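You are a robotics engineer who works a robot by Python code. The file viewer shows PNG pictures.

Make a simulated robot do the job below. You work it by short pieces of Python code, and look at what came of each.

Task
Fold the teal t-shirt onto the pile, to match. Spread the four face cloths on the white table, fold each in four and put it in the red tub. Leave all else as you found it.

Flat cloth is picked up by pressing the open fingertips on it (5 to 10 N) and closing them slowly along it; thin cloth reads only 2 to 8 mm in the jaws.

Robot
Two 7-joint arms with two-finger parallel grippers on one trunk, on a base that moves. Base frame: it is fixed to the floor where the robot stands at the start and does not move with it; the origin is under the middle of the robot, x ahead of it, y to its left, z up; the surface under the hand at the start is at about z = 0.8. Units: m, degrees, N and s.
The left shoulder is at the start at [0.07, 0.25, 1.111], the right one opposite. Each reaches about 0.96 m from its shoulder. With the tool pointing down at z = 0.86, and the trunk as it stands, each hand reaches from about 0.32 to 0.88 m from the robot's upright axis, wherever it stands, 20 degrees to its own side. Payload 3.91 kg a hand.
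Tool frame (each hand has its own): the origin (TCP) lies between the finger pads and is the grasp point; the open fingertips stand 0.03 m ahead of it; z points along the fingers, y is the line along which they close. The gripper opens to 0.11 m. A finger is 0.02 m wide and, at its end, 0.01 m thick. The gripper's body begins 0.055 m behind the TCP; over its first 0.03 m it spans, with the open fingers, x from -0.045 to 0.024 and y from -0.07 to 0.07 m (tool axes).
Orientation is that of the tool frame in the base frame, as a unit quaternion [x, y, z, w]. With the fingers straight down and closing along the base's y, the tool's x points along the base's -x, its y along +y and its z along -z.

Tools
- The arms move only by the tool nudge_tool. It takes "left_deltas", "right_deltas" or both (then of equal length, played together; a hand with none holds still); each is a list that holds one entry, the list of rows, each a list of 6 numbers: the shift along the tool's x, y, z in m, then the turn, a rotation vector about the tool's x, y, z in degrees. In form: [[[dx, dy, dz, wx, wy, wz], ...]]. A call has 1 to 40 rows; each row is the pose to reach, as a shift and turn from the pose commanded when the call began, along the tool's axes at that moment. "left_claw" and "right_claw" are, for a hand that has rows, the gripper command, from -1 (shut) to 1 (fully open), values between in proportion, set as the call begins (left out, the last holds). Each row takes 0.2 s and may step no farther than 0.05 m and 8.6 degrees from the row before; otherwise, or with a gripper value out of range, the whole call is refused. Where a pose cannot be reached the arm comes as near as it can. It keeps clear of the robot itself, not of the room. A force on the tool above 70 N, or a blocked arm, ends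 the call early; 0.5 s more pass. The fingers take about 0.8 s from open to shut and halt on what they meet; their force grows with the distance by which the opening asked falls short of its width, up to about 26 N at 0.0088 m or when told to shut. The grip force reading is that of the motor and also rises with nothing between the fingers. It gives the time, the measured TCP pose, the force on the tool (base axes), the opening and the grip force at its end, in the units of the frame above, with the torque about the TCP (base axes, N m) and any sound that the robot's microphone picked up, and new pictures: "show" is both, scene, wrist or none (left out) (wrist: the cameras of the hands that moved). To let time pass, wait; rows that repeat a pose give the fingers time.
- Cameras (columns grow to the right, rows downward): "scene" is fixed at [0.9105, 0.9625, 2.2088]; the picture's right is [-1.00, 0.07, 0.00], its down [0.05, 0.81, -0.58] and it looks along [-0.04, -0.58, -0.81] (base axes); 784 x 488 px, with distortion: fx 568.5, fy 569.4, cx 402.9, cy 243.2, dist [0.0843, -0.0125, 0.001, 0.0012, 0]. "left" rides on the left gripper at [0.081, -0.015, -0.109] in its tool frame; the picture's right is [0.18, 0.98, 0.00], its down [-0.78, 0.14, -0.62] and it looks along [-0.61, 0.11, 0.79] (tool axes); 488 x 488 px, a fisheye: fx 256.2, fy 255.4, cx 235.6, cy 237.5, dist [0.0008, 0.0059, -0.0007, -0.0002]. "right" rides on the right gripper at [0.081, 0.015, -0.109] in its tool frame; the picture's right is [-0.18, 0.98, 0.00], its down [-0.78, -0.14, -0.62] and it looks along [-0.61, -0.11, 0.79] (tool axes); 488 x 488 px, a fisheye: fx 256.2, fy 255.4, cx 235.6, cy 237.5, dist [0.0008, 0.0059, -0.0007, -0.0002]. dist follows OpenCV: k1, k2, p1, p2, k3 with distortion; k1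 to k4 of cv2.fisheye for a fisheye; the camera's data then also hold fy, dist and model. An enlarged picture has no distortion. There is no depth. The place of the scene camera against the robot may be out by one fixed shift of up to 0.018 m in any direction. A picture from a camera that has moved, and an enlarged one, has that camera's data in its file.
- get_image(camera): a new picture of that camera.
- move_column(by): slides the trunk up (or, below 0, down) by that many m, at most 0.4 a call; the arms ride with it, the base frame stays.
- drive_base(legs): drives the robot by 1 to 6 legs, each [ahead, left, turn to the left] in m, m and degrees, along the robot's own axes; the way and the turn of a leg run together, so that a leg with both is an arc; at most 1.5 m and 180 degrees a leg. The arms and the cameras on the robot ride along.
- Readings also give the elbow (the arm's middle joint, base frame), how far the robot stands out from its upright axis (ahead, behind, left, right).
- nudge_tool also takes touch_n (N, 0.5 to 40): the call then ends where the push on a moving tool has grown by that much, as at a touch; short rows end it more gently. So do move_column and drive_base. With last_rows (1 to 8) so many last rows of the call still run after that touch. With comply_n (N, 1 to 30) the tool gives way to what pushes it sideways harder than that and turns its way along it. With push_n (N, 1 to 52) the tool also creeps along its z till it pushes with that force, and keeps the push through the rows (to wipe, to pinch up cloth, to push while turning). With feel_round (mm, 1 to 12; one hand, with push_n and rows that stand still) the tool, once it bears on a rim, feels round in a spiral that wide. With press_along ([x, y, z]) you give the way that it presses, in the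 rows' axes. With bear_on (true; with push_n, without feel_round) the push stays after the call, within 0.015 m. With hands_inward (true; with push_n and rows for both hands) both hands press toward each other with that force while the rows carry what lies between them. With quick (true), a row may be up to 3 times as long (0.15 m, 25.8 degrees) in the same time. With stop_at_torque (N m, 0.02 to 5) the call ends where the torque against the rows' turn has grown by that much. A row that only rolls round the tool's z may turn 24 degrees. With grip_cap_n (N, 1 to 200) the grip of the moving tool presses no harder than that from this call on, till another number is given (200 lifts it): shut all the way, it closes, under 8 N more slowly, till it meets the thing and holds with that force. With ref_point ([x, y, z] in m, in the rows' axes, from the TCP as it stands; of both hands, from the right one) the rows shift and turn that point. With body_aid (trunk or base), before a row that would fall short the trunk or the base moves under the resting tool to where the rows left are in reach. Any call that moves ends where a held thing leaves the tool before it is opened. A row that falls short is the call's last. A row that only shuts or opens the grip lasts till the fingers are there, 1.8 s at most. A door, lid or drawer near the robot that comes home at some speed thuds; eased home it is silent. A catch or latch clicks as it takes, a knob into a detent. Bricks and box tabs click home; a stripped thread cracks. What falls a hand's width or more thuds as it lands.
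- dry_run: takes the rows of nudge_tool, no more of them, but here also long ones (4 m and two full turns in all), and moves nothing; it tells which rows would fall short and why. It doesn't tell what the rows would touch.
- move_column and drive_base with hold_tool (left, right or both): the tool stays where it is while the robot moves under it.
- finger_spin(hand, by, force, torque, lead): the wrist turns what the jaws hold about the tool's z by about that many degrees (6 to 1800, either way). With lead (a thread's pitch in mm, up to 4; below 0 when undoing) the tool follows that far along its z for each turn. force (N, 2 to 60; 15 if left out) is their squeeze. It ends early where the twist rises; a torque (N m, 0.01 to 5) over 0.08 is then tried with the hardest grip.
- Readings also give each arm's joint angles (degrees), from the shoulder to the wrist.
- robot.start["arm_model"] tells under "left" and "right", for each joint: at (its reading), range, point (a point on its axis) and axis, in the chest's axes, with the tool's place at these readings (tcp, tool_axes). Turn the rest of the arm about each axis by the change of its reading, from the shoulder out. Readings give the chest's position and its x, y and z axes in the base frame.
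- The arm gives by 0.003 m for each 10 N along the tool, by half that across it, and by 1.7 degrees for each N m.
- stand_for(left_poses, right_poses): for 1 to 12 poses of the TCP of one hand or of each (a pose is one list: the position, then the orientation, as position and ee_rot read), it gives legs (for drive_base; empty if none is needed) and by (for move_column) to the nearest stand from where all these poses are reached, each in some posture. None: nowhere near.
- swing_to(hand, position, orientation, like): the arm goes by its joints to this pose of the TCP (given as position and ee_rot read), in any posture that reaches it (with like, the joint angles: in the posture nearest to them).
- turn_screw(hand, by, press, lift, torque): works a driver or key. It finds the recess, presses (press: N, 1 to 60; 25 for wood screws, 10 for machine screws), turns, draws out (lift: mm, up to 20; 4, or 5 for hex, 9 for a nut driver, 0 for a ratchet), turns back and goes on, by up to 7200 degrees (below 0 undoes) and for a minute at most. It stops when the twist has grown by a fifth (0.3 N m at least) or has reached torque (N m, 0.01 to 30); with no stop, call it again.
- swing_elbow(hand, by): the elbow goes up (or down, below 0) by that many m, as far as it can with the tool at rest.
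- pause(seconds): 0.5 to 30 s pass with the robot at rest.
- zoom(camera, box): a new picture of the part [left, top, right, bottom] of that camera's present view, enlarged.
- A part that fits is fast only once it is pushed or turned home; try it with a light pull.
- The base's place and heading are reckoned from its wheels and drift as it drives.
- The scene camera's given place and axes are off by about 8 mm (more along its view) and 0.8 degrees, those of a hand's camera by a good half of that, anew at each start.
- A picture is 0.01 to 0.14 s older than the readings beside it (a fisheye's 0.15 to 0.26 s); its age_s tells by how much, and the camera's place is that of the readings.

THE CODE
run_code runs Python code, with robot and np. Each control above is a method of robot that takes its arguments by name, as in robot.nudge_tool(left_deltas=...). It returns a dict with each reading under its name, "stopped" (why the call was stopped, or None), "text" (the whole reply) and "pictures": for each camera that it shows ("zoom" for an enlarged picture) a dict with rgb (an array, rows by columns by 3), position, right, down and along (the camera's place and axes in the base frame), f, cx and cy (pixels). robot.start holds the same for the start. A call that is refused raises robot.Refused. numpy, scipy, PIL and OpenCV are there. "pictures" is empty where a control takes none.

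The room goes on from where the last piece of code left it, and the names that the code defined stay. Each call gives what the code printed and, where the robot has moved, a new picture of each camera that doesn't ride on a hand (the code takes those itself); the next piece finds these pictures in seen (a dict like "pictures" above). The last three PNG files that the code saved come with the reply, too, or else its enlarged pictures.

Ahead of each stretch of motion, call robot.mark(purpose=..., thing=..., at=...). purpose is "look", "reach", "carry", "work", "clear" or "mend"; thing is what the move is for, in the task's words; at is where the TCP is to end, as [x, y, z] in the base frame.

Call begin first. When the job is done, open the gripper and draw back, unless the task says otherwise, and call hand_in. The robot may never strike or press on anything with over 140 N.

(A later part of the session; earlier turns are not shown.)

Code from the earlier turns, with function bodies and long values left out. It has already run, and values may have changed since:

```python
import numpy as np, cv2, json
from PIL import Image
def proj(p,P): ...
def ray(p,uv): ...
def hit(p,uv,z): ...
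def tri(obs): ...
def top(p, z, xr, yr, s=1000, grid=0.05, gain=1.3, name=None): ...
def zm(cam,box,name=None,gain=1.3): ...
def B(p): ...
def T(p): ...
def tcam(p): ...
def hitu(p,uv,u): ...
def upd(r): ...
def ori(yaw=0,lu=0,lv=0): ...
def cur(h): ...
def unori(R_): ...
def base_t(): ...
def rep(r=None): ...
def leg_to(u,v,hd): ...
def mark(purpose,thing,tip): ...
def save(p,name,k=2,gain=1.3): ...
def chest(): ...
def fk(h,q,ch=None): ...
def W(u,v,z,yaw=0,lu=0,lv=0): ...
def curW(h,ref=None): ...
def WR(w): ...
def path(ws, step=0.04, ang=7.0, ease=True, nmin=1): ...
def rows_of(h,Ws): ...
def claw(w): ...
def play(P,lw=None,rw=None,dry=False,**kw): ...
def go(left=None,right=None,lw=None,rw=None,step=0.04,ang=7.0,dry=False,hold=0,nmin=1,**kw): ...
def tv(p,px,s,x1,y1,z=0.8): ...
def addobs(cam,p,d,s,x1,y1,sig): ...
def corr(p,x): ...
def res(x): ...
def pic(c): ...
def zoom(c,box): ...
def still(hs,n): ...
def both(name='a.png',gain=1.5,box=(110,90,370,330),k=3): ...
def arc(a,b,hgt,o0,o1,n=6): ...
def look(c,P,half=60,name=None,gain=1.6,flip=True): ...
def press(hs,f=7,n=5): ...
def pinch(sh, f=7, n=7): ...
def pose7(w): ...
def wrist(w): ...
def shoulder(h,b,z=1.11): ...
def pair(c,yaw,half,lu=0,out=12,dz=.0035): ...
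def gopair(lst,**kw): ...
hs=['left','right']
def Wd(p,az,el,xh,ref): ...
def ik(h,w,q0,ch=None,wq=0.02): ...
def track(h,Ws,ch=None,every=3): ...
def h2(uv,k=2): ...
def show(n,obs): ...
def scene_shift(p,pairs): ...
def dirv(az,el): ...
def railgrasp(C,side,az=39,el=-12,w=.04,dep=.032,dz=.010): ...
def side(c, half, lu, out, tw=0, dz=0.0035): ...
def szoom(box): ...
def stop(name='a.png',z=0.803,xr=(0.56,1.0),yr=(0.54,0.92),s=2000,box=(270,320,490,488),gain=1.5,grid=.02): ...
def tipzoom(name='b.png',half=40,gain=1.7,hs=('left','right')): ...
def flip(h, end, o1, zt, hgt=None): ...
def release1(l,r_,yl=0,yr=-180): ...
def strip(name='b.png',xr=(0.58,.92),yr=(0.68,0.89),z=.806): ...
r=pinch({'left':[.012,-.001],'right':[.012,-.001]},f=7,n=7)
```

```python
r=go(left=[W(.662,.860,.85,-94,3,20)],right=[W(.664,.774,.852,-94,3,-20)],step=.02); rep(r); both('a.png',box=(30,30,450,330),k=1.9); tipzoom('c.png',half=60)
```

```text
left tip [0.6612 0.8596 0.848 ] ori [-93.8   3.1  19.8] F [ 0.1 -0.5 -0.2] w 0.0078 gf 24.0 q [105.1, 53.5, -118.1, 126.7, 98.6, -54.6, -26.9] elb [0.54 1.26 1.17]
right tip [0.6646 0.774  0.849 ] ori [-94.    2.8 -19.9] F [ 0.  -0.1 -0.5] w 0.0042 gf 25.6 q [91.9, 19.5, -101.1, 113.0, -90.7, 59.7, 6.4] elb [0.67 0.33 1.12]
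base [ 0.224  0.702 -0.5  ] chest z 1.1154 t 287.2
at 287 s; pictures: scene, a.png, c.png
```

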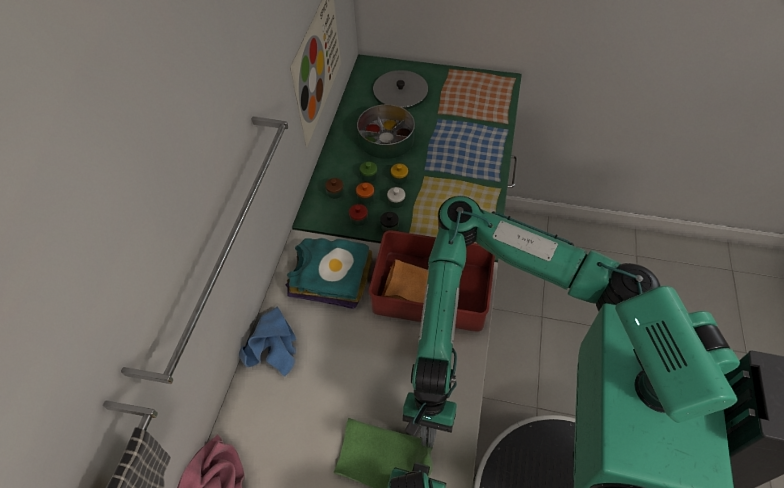

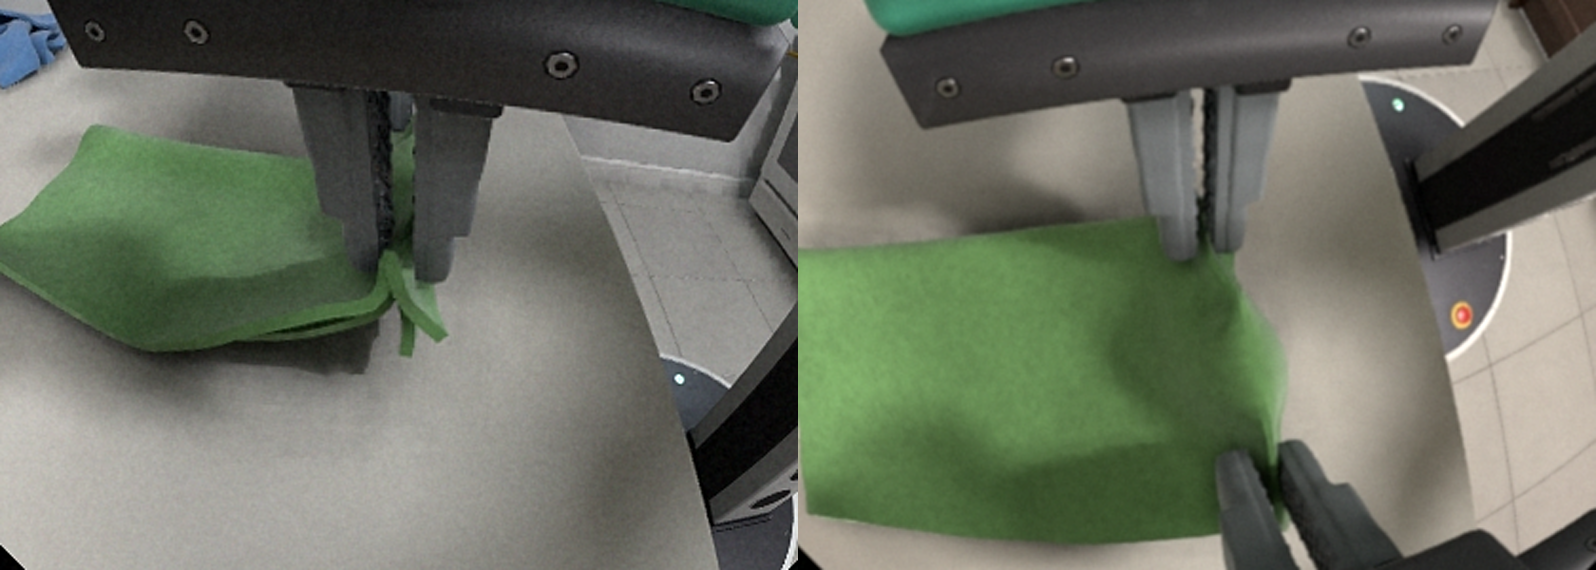

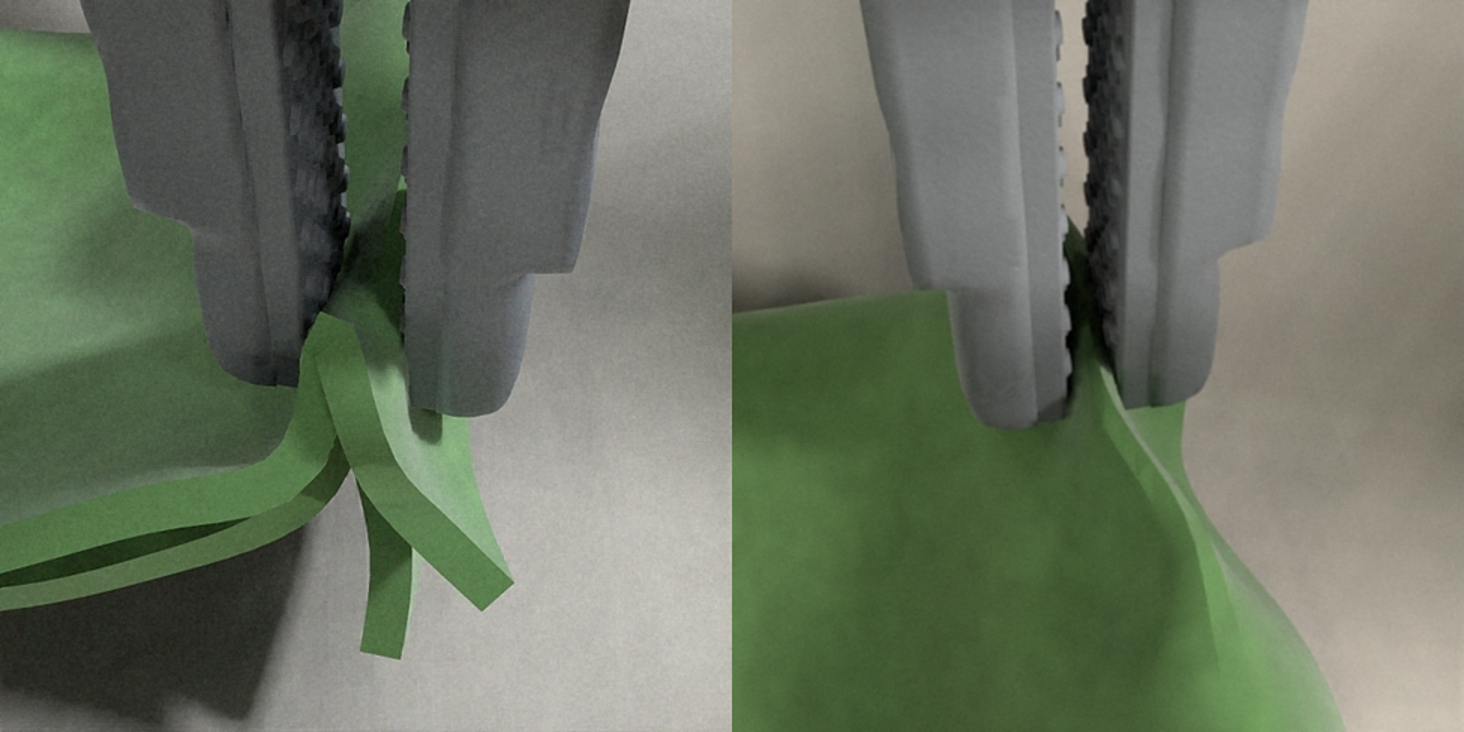

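```python
r=go(left=[W(.69,.856,.878,-94,7,20),W(.735,.852,.889,-94,12,20),W(.782,.848,.876,-94,18,20),W(.808,.845,.848,-94,22,20),W(.815,.845,.824,-94,24,20)],
     right=[W(.692,.769,.879,-94,7,-20),W(.737,.765,.890,-94,12,-20),W(.783,.761,.877,-94,18,-20),W(.809,.759,.850,-94,22,-20),W(.816,.758,.827,-94,24,-20)],step=.025)
both('c.png',box=(30,30,450,330),k=1.9)
mark('clear','green face cloth',[.86,.757,.865])
r=go(left=[W(.817,.845,.826,-94,16,20)],right=[W(.818,.758,.829,-94,16,-20)],lw=.03,rw=.03,nmin=3)
r=go(left=[W(.845,.845,.826,-94,8,20),W(.868,.848,.831,-94,4,20),W(.872,.865,.868,-88,0,20),W(.86,.95,.93,-70,-8,18)],right=[W(.846,.757,.829,-94,8,-20),W(.869,.756,.834,-94,4,-20),W(.865,.757,.868,-94,2,-15),W(.805,.797,.868,-94,0,0)],step=.025)
rep(r); both('a.png',box=(30,30,450,330),k=1.9)
def quarter(name='b.png',xr=(0.7,.9),yr=(0.70,.9)):
    b=top(pic('right'),0.812,xr,yr,s=3200,gain=1.5,grid=.02); c=top(szoom((300,380,480,488)),0.812,xr,yr,s=3200,gain=1.5,grid=.02)
    Image.fromarray(np.hstack([b,c])).save(name)
quarter()
```

```text
left tip [0.859  0.9501 0.9298] ori [-69.9  -8.   18.3] F [-0.4 -0.2  0.7] w 0.0305 gf 0.1 q [111.7, 51.2, -116.6, 97.9, 111.0, -61.0, -30.0] elb [0.54 1.25 1.2 ]
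right tip [0.8035 0.7967 0.8681] ori [-93.9  -0.1   0.2] F [-0.1 -0.1 -0.2] w 0.0302 gf 0.0 q [97.3, 2.6, -103.5, 79.9, -80.7, 78.5, -11.1] elb [0.69 0.45 1.16]
base [ 0.224  0.702 -0.5  ] chest z 1.1156 t 293.5
at 293 s; pictures: scene, c.png, a.png, b.png
```

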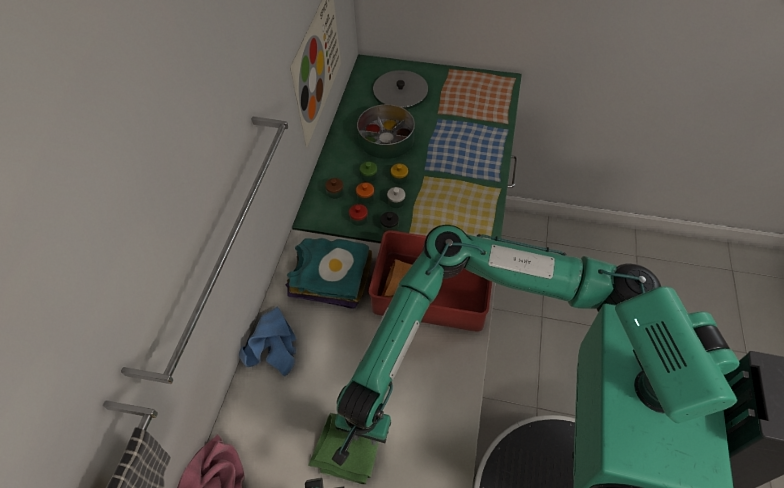

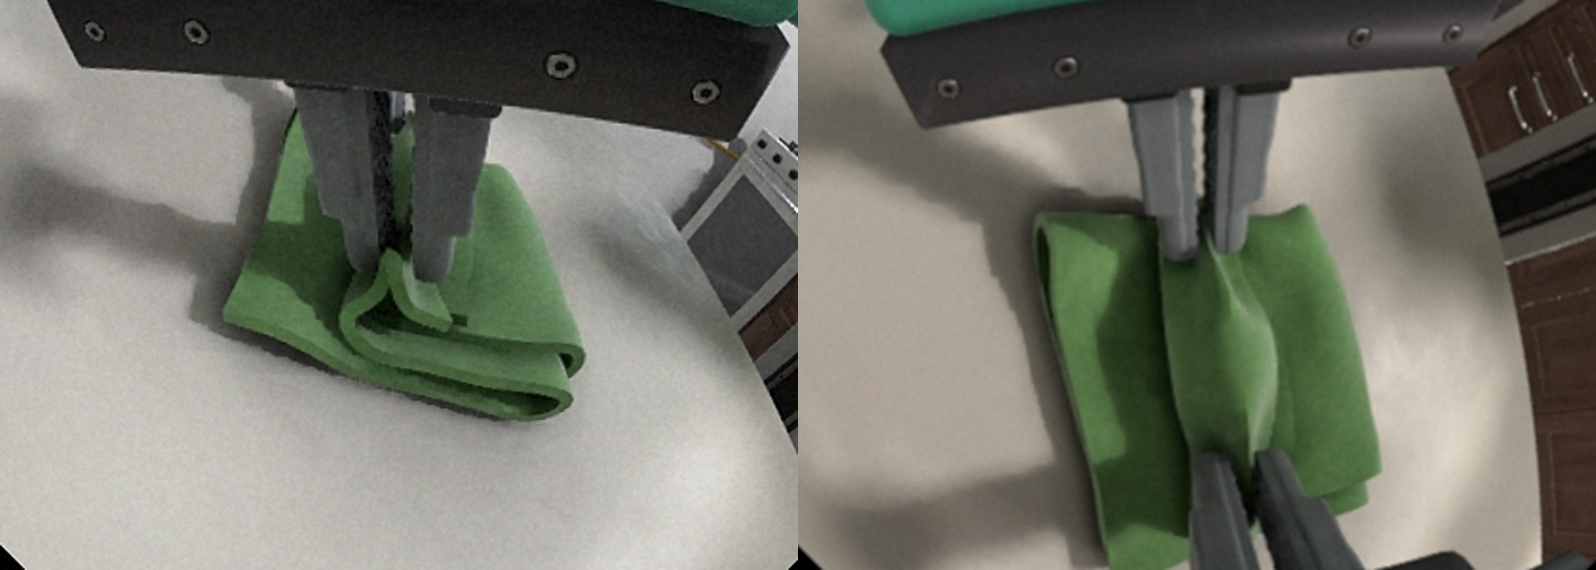

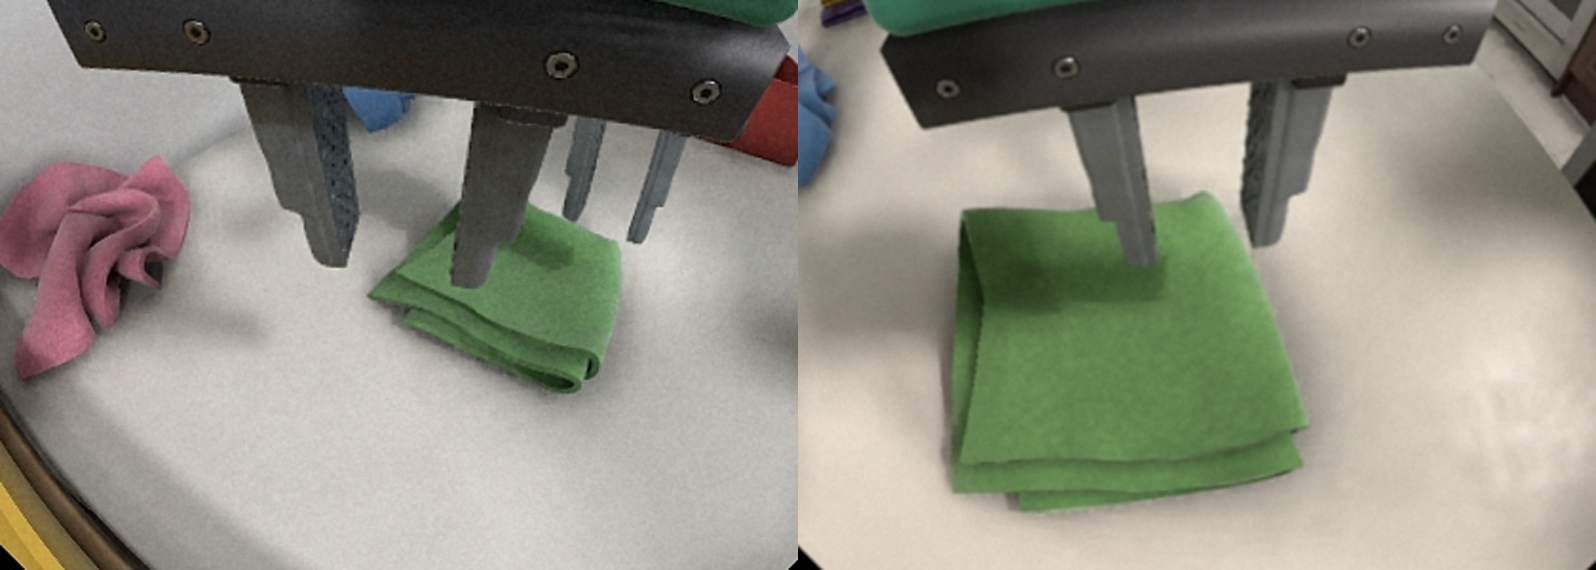

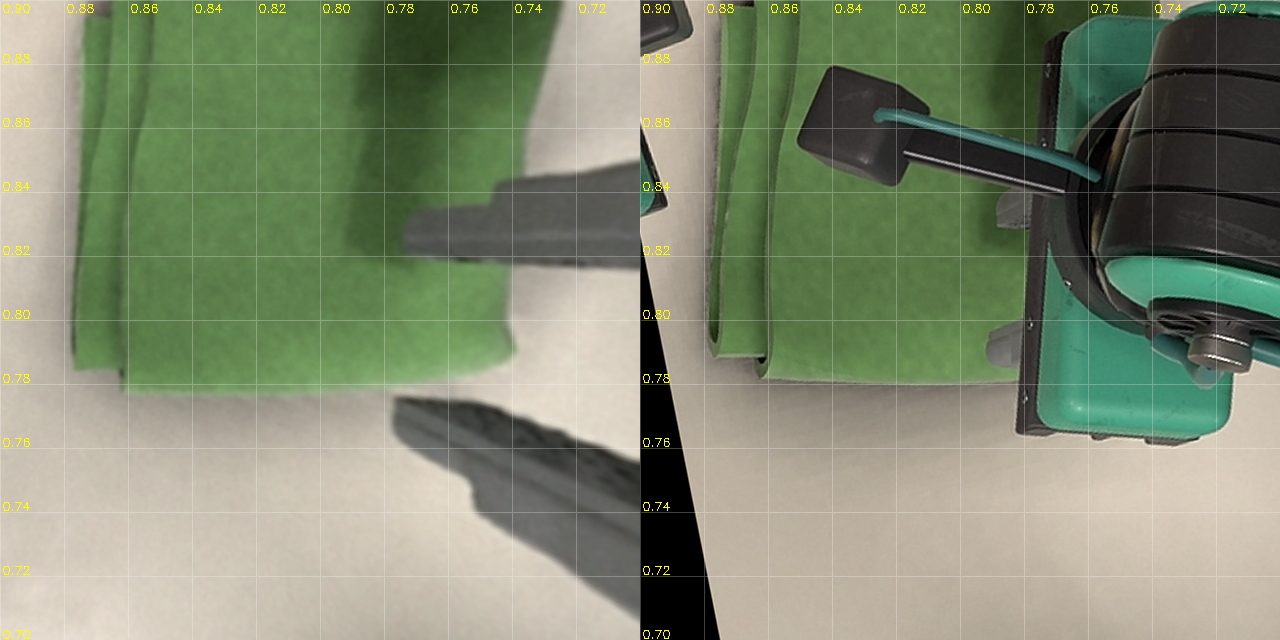

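```python
mark('reach','green face cloth',[.846,.805,.812])
r=go(left=[W(.875,.985,.95,-55,-12,16),W(.89,1.0,.965,-40,-15,14)],right=[W(.842,.804,.85,-94),W(.846,.805,.819,-94)],rw=.06,step=.025)
r=press(['right'],f=7,n=4)
r=pinch({'right':[0,0]},f=7,n=8); rep(r)
mark('carry','green face cloth',[.66,.345,.82])
r=go(right=[W(.846,.802,.865,-94)],step=.025); both('a.png',box=(30,30,450,330),k=1.9)
```

```text
left tip [0.8895 0.9995 0.9657] ori [-40.1 -14.9  13.7] F [-0.8  0.1  0.9] w 0.0305 gf 0.0 q [117.6, 52.7, -119.9, 95.3, 107.4, -61.1, -3.0] elb [0.53 1.26 1.22]
right tip [0.8471 0.8054 0.8164] ori [-93.9  -0.4  -0.1] F [0.3 0.2 8.8] w 0.0174 gf 25.8 q [91.9, -1.3, -105.3, 68.2, -82.9, 76.2, -18.1] elb [0.69 0.48 1.12]
base [ 0.224  0.702 -0.5  ] chest z 1.1147 t 301.7
at 303 s; pictures: scene, a.png
```

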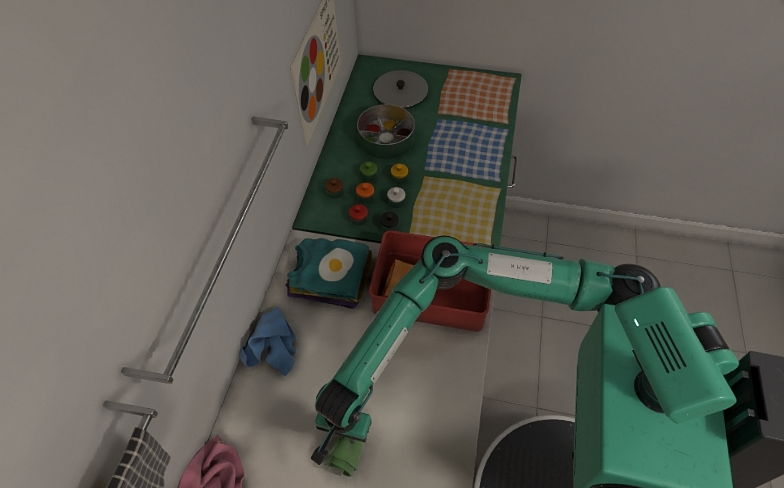

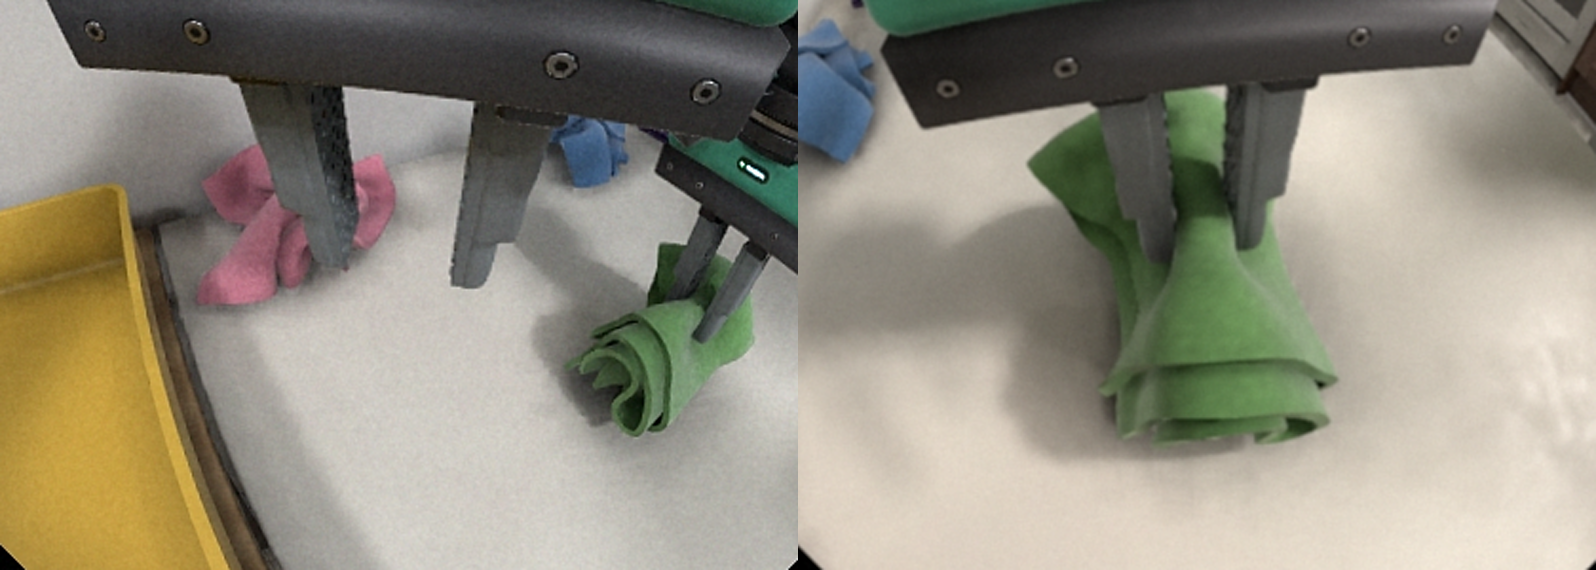

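```python
rep()
import inspect
```

```text
left tip [0.8901 0.9996 0.9655] ori [-40.1 -14.9  13.7] F [-0.7  0.1  0.9] w 0.0305 gf 0.1 q [117.6, 52.7, -119.9, 95.4, 107.4, -61.2, -2.9] elb [0.53 1.26 1.22]
right tip [0.8467 0.8023 0.8614] ori [-93.9   0.1   0.2] F [-0.3 -0.2 -0.5] w 0.0168 gf 25.8 q [95.3, -0.4, -103.0, 69.5, -80.5, 79.8, -18.2] elb [0.69 0.47 1.15]
base [ 0.224  0.702 -0.5  ] chest z 1.1146 t 302.7
at 303 s; pictures: none, as the robot has not moved
```

```python
p=szoom([230,250,560,488]); save(p,'a.png',1,1.4)
top(p,0.805,(0.52,1.22),(0.2,1.1),s=1100,grid=.05,gain=1.4,name='b.png')
both('c.png',box=(0,0,488,488),k=1.5)
r=go(right=[W(.82,.73,.95,-92),W(.72,.52,.99,-90),W(.668,.36,.965,-90,3),W(.662,.345,.865,-90,4),W(.662,.345,.828,-90,4)],dry=True)
```

```text
18 rows: every row is in reach
at 303 s; pictures: scene, a.png, b.png, c.png
```

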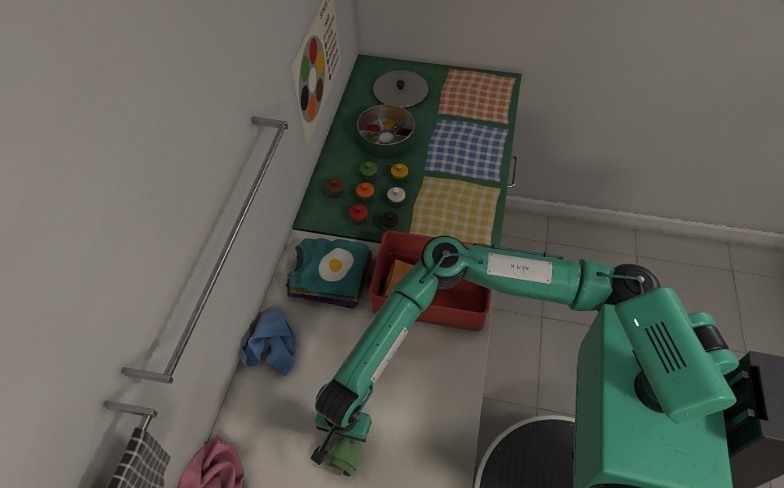

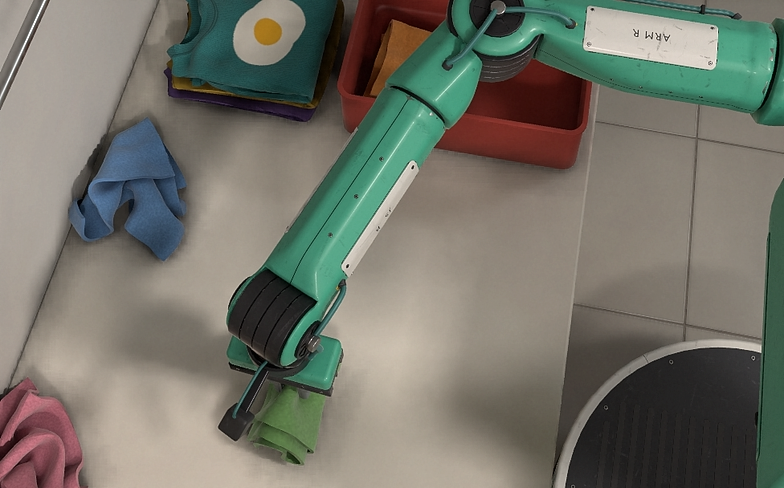

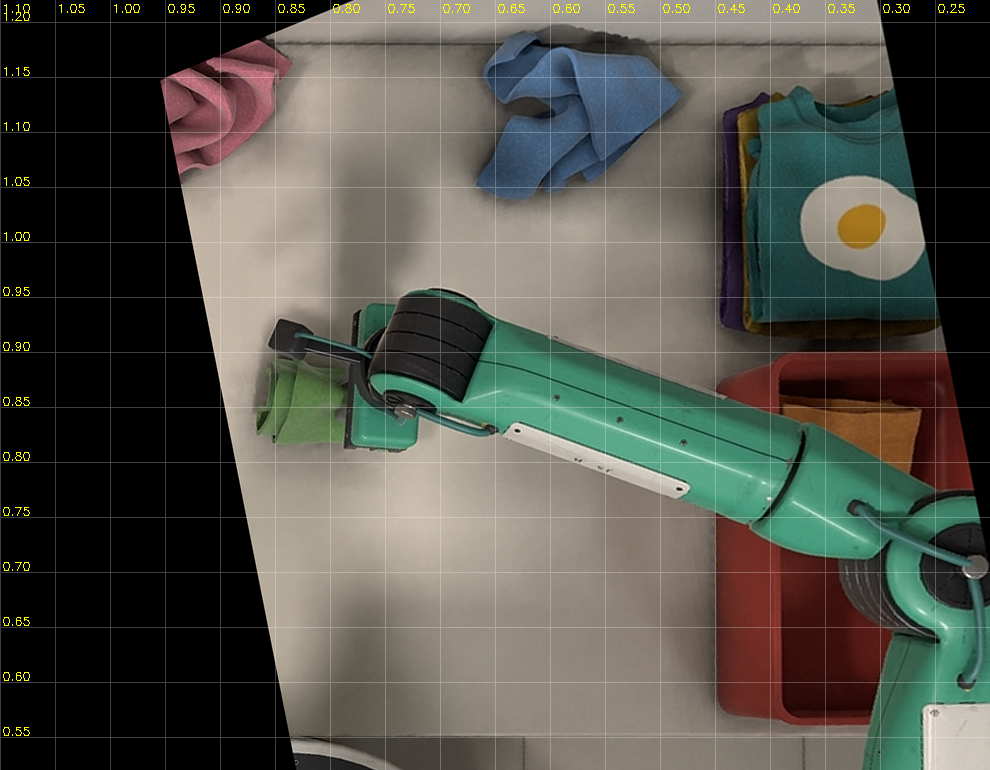

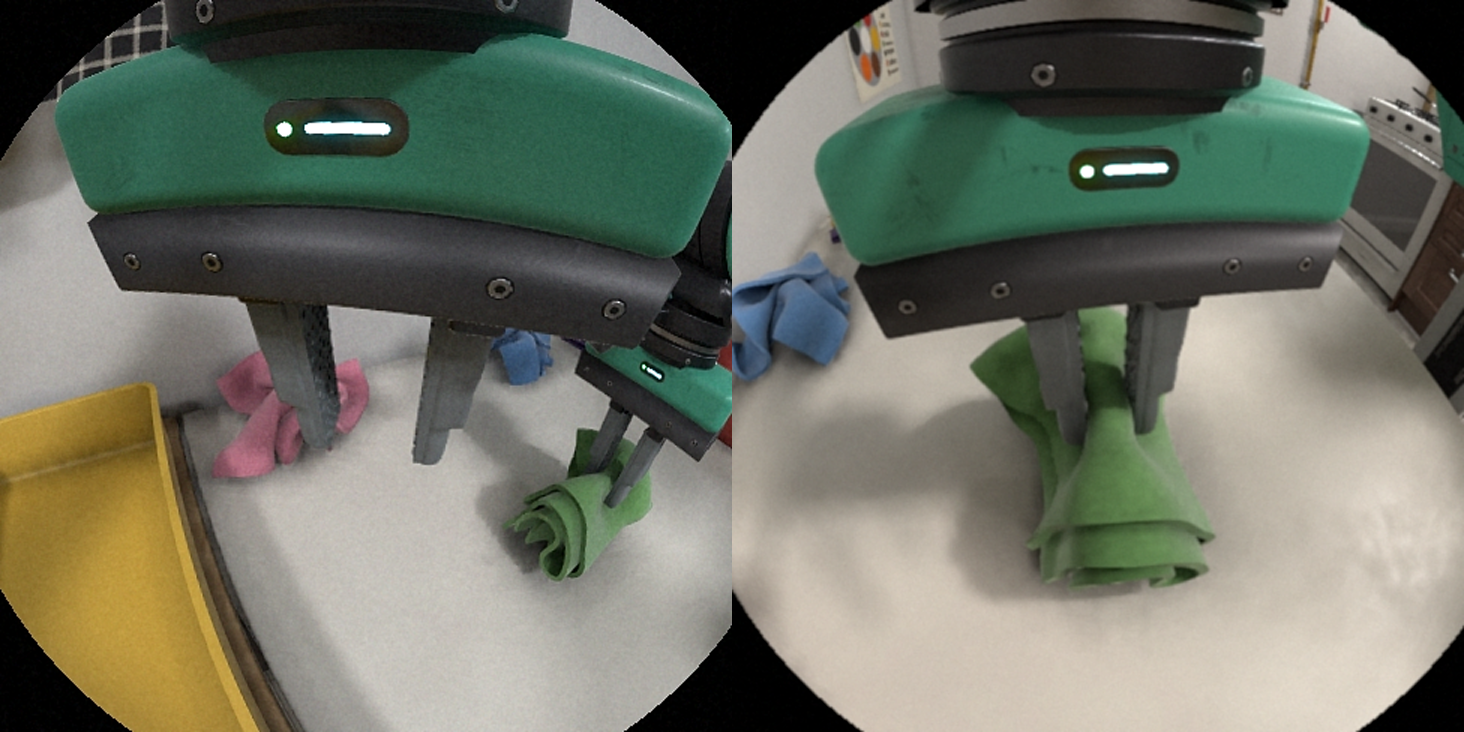

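```python
mark('carry','green face cloth',[.66,.345,.828])
r=go(right=[W(.82,.73,.95,-92),W(.72,.52,.985,-90),W(.668,.36,.965,-90,3),W(.666,.345,.875,-90,4)])
rep()
p=pic('right'); save(p,'a.png',2,1.5)
p=szoom([360,220,510,340]); save(p,'b.png',1,1.6)
```

```text
left tip [0.8901 0.9989 0.9656] ori [-40.1 -15.   13.6] F [-0.7  0.   0.7] w 0.0305 gf 0.1 q [117.5, 52.7, -119.9, 95.1, 107.4, -61.1, -3.2] elb [0.53 1.26 1.22]
right tip [0.6652 0.3455 0.8738] ori [-90.    4.2  -0. ] F [-0.2 -0.  -0.6] w 0.0168 gf 25.5 q [102.7, 71.8, -107.9, 122.9, -86.7, 85.5, -40.3] elb [0.43 0.08 1.14]
base [ 0.224  0.702 -0.5  ] chest z 1.1146 t 307.7
at 308 s; pictures: scene, a.png, b.png
```

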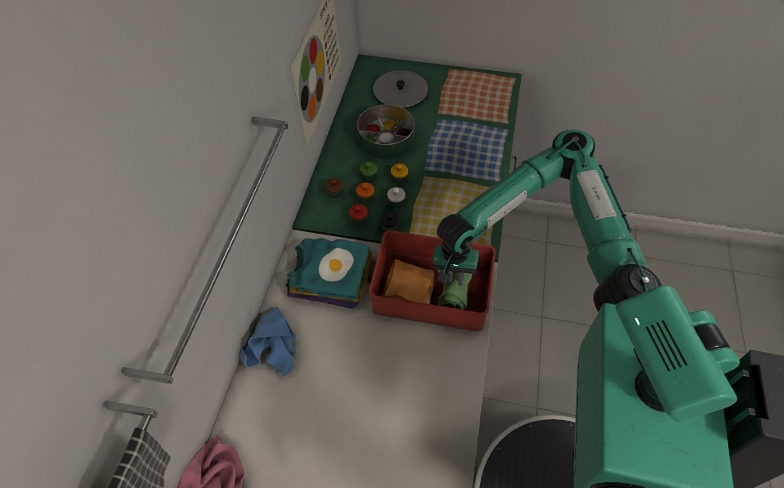

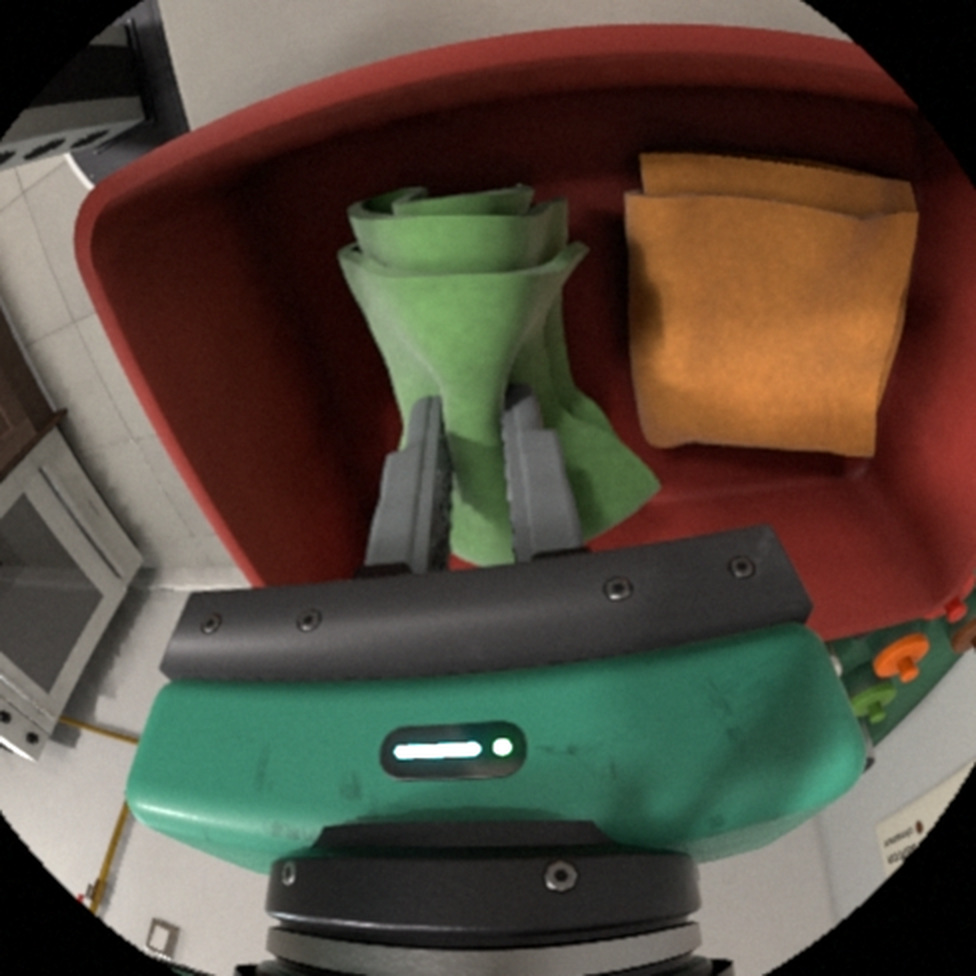

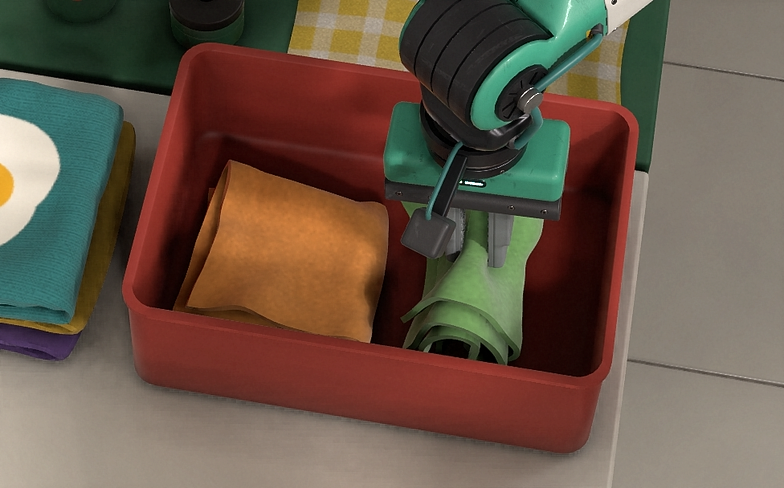

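```python
r=go(right=[W(.664,.342,.85,-90,3),W(.654,.342,.829,-90,2)],step=.015,touch_n=12)
rep()
p=pic('right'); save(p,'a.png',2,1.5)
w=curW('right',-90)
mark('clear','green face cloth',[.66,.345,.95])
r=play({'right':[w+[0,0,-.002*(i+1)*.75,0,0,0] for i in range(4)]},rw=.062)
rep()
p=pic('right'); save(p,'b.png',2,1.5)
```

```text
left tip [0.8895 0.9989 0.9659] ori [-40.1 -15.   13.6] F [-0.8  0.1  0.9] w 0.0305 gf 0.0 q [117.4, 52.7, -119.9, 95.1, 107.5, -61.1, -3.2] elb [0.53 1.26 1.22]
right tip [0.6535 0.3419 0.8307] ori [-90.3   1.7  -0.2] F [ 0.3 -0.2  2.9] w 0.0168 gf 26.0 q [97.8, 73.9, -109.7, 125.2, -93.9, 79.7, -38.9] elb [0.41 0.07 1.13]
base [ 0.224  0.702 -0.5  ] chest z 1.1148 t 310.1
left tip [0.8899 0.9989 0.9657] ori [-40.1 -15.   13.6] F [-0.6  0.   0.8] w 0.0305 gf 0.1 q [117.4, 52.7, -119.9, 95.1, 107.5, -61.1, -3.2] elb [0.53 1.26 1.22]
right tip [0.6538 0.3417 0.8241] ori [-90.1   1.7  -0.2] F [-0.4 -0.   1.2] w 0.0622 gf 0.0 q [97.1, 73.7, -110.0, 125.0, -94.6, 78.9, -39.1] elb [0.41 0.07 1.12]
base [ 0.224  0.702 -0.5  ] chest z 1.1148 t 311.1
at 311 s; pictures: scene, a.png, b.png
```

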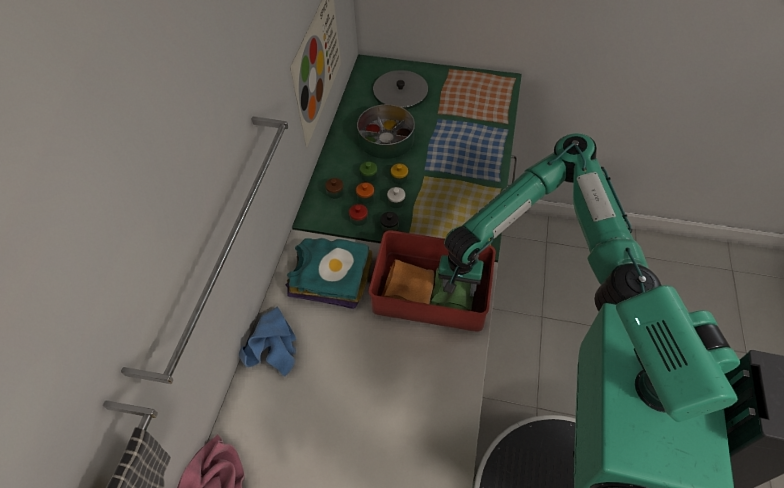

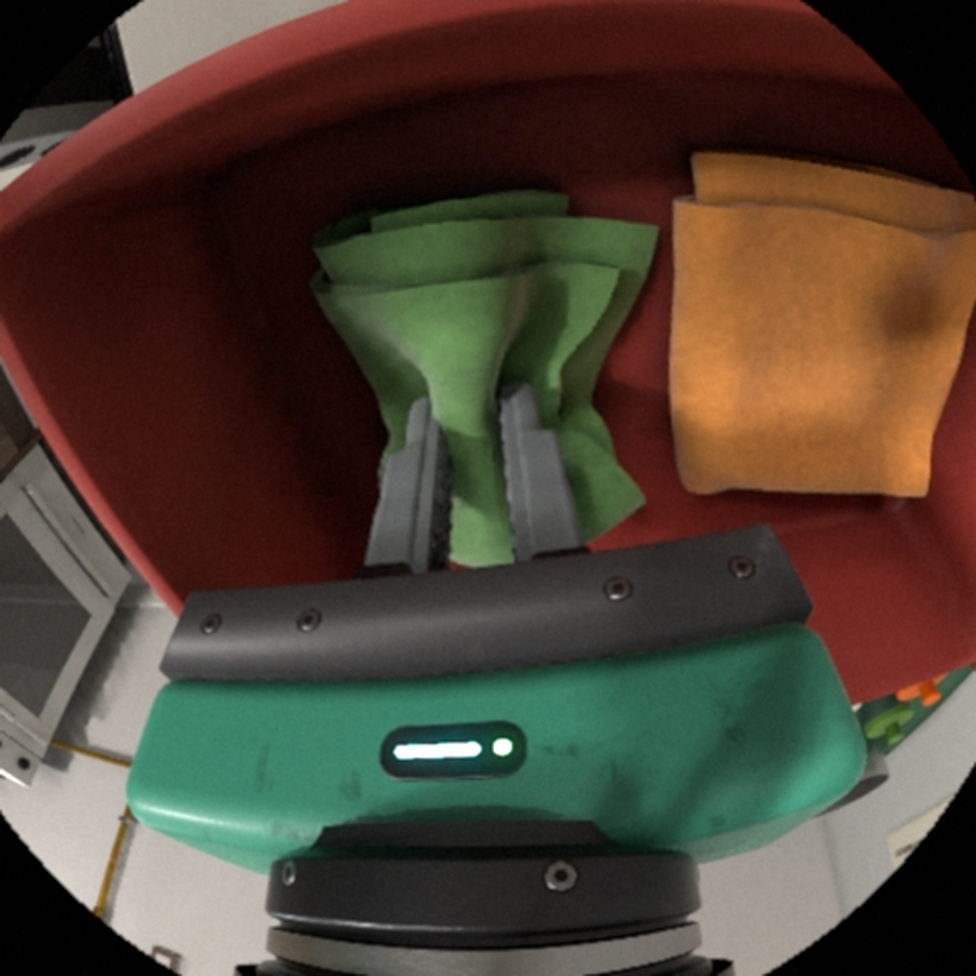

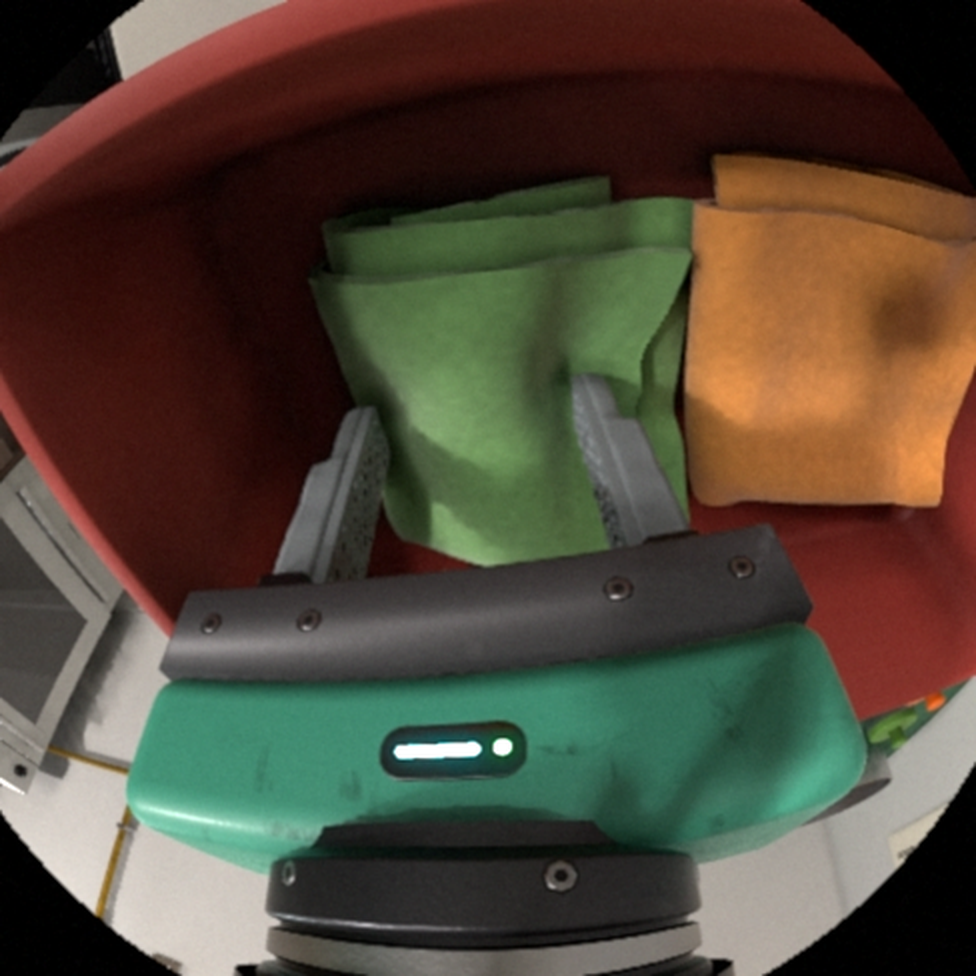

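```python
r=go(right=[W(.657,.342,.87,-90,2),W(.675,.36,.95,-90,0)],step=.035)
rep()
p=pic('right'); save(p,'a.png',2,1.6)
top(p,.815,(.56,.9),(.22,.47),s=2500,grid=.02,gain=1.7,name='c.png')
p=szoom([360,220,510,340]); save(p,'b.png',1,1.6)
```

```text
left tip [0.8899 0.9988 0.9658] ori [-40.1 -15.   13.6] F [-0.8  0.2  1. ] w 0.0305 gf 0.1 q [117.5, 52.7, -119.9, 95.1, 107.5, -61.2, -3.2] elb [0.53 1.26 1.22]
right tip [0.6749 0.3604 0.9499] ori [-90.1   0.3   0.4] F [-0.   0.1 -0.3] w 0.0622 gf 0.1 q [109.4, 70.3, -102.6, 123.8, -81.5, 91.5, -37.5] elb [0.43 0.08 1.16]
base [ 0.224  0.702 -0.5  ] chest z 1.1138 t 312.7
at 313 s; pictures: scene, a.png, c.png, b.png
```

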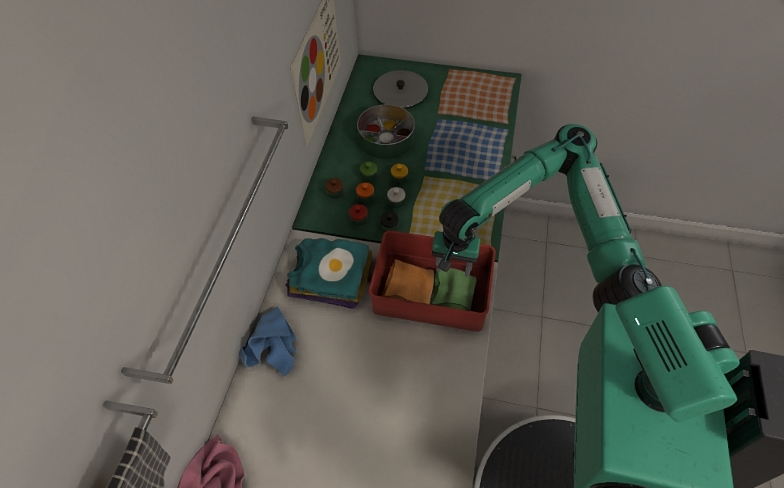

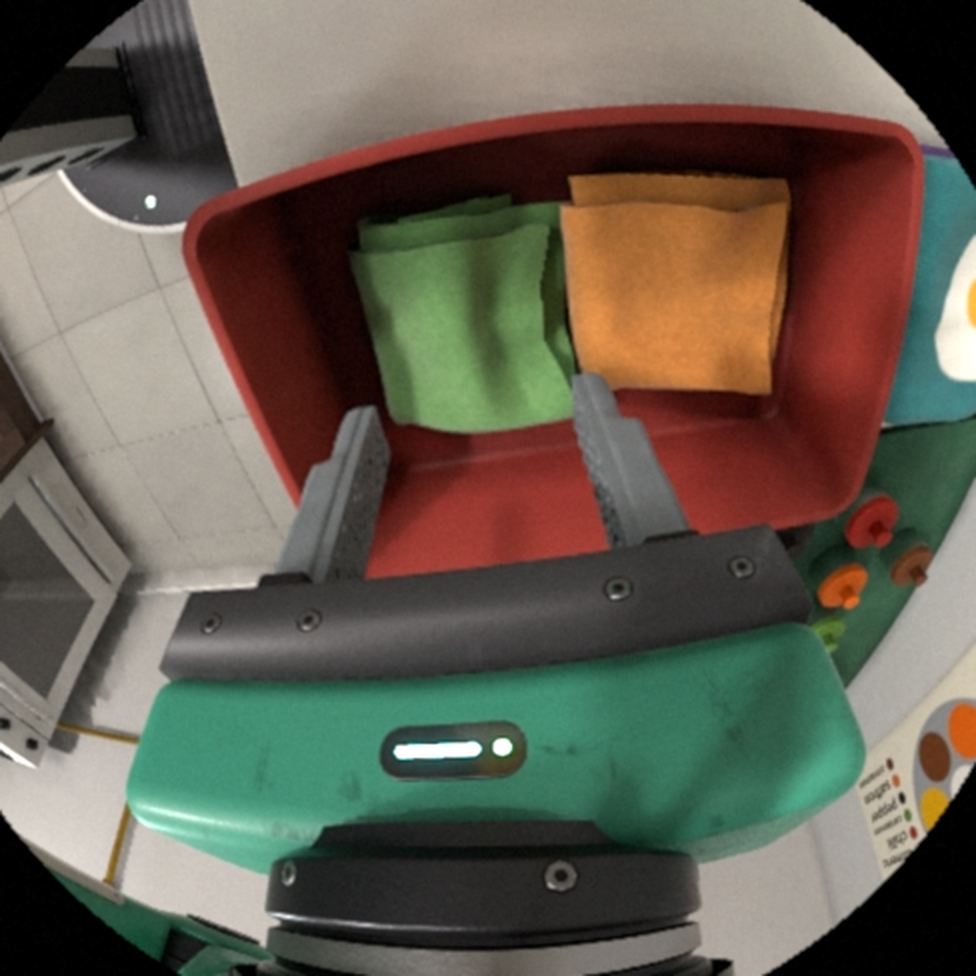

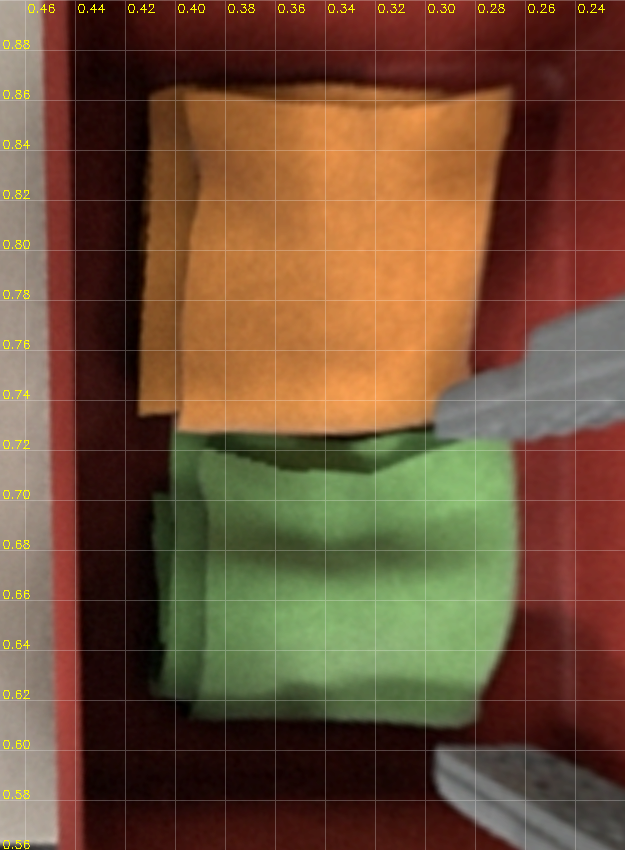

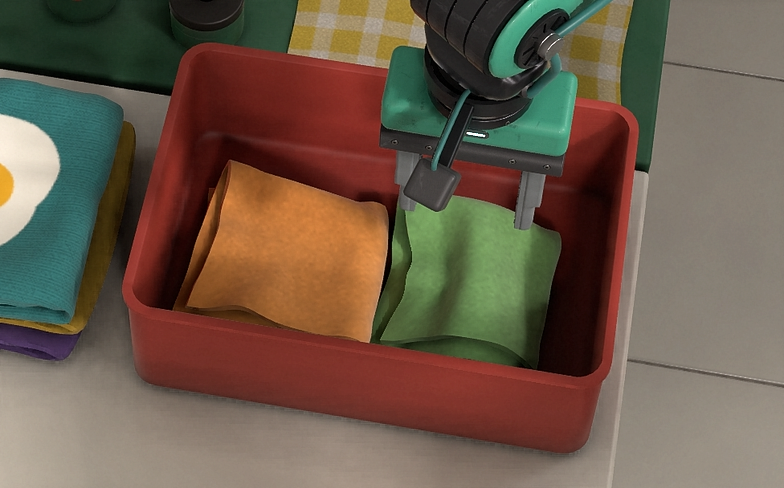

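```python
z=zoom('right',[165,75,315,225]); save(z,'a.png',2,1.9)
p=szoom([225,295,315,385]); save(p,'b.png',2,1.7)
top(p,.81,(1.0,1.22),(.45,.70),s=3500,grid=.02,gain=1.7,name='c.png')
```

```text
at 313 s; pictures: a.png, b.png, c.png
```

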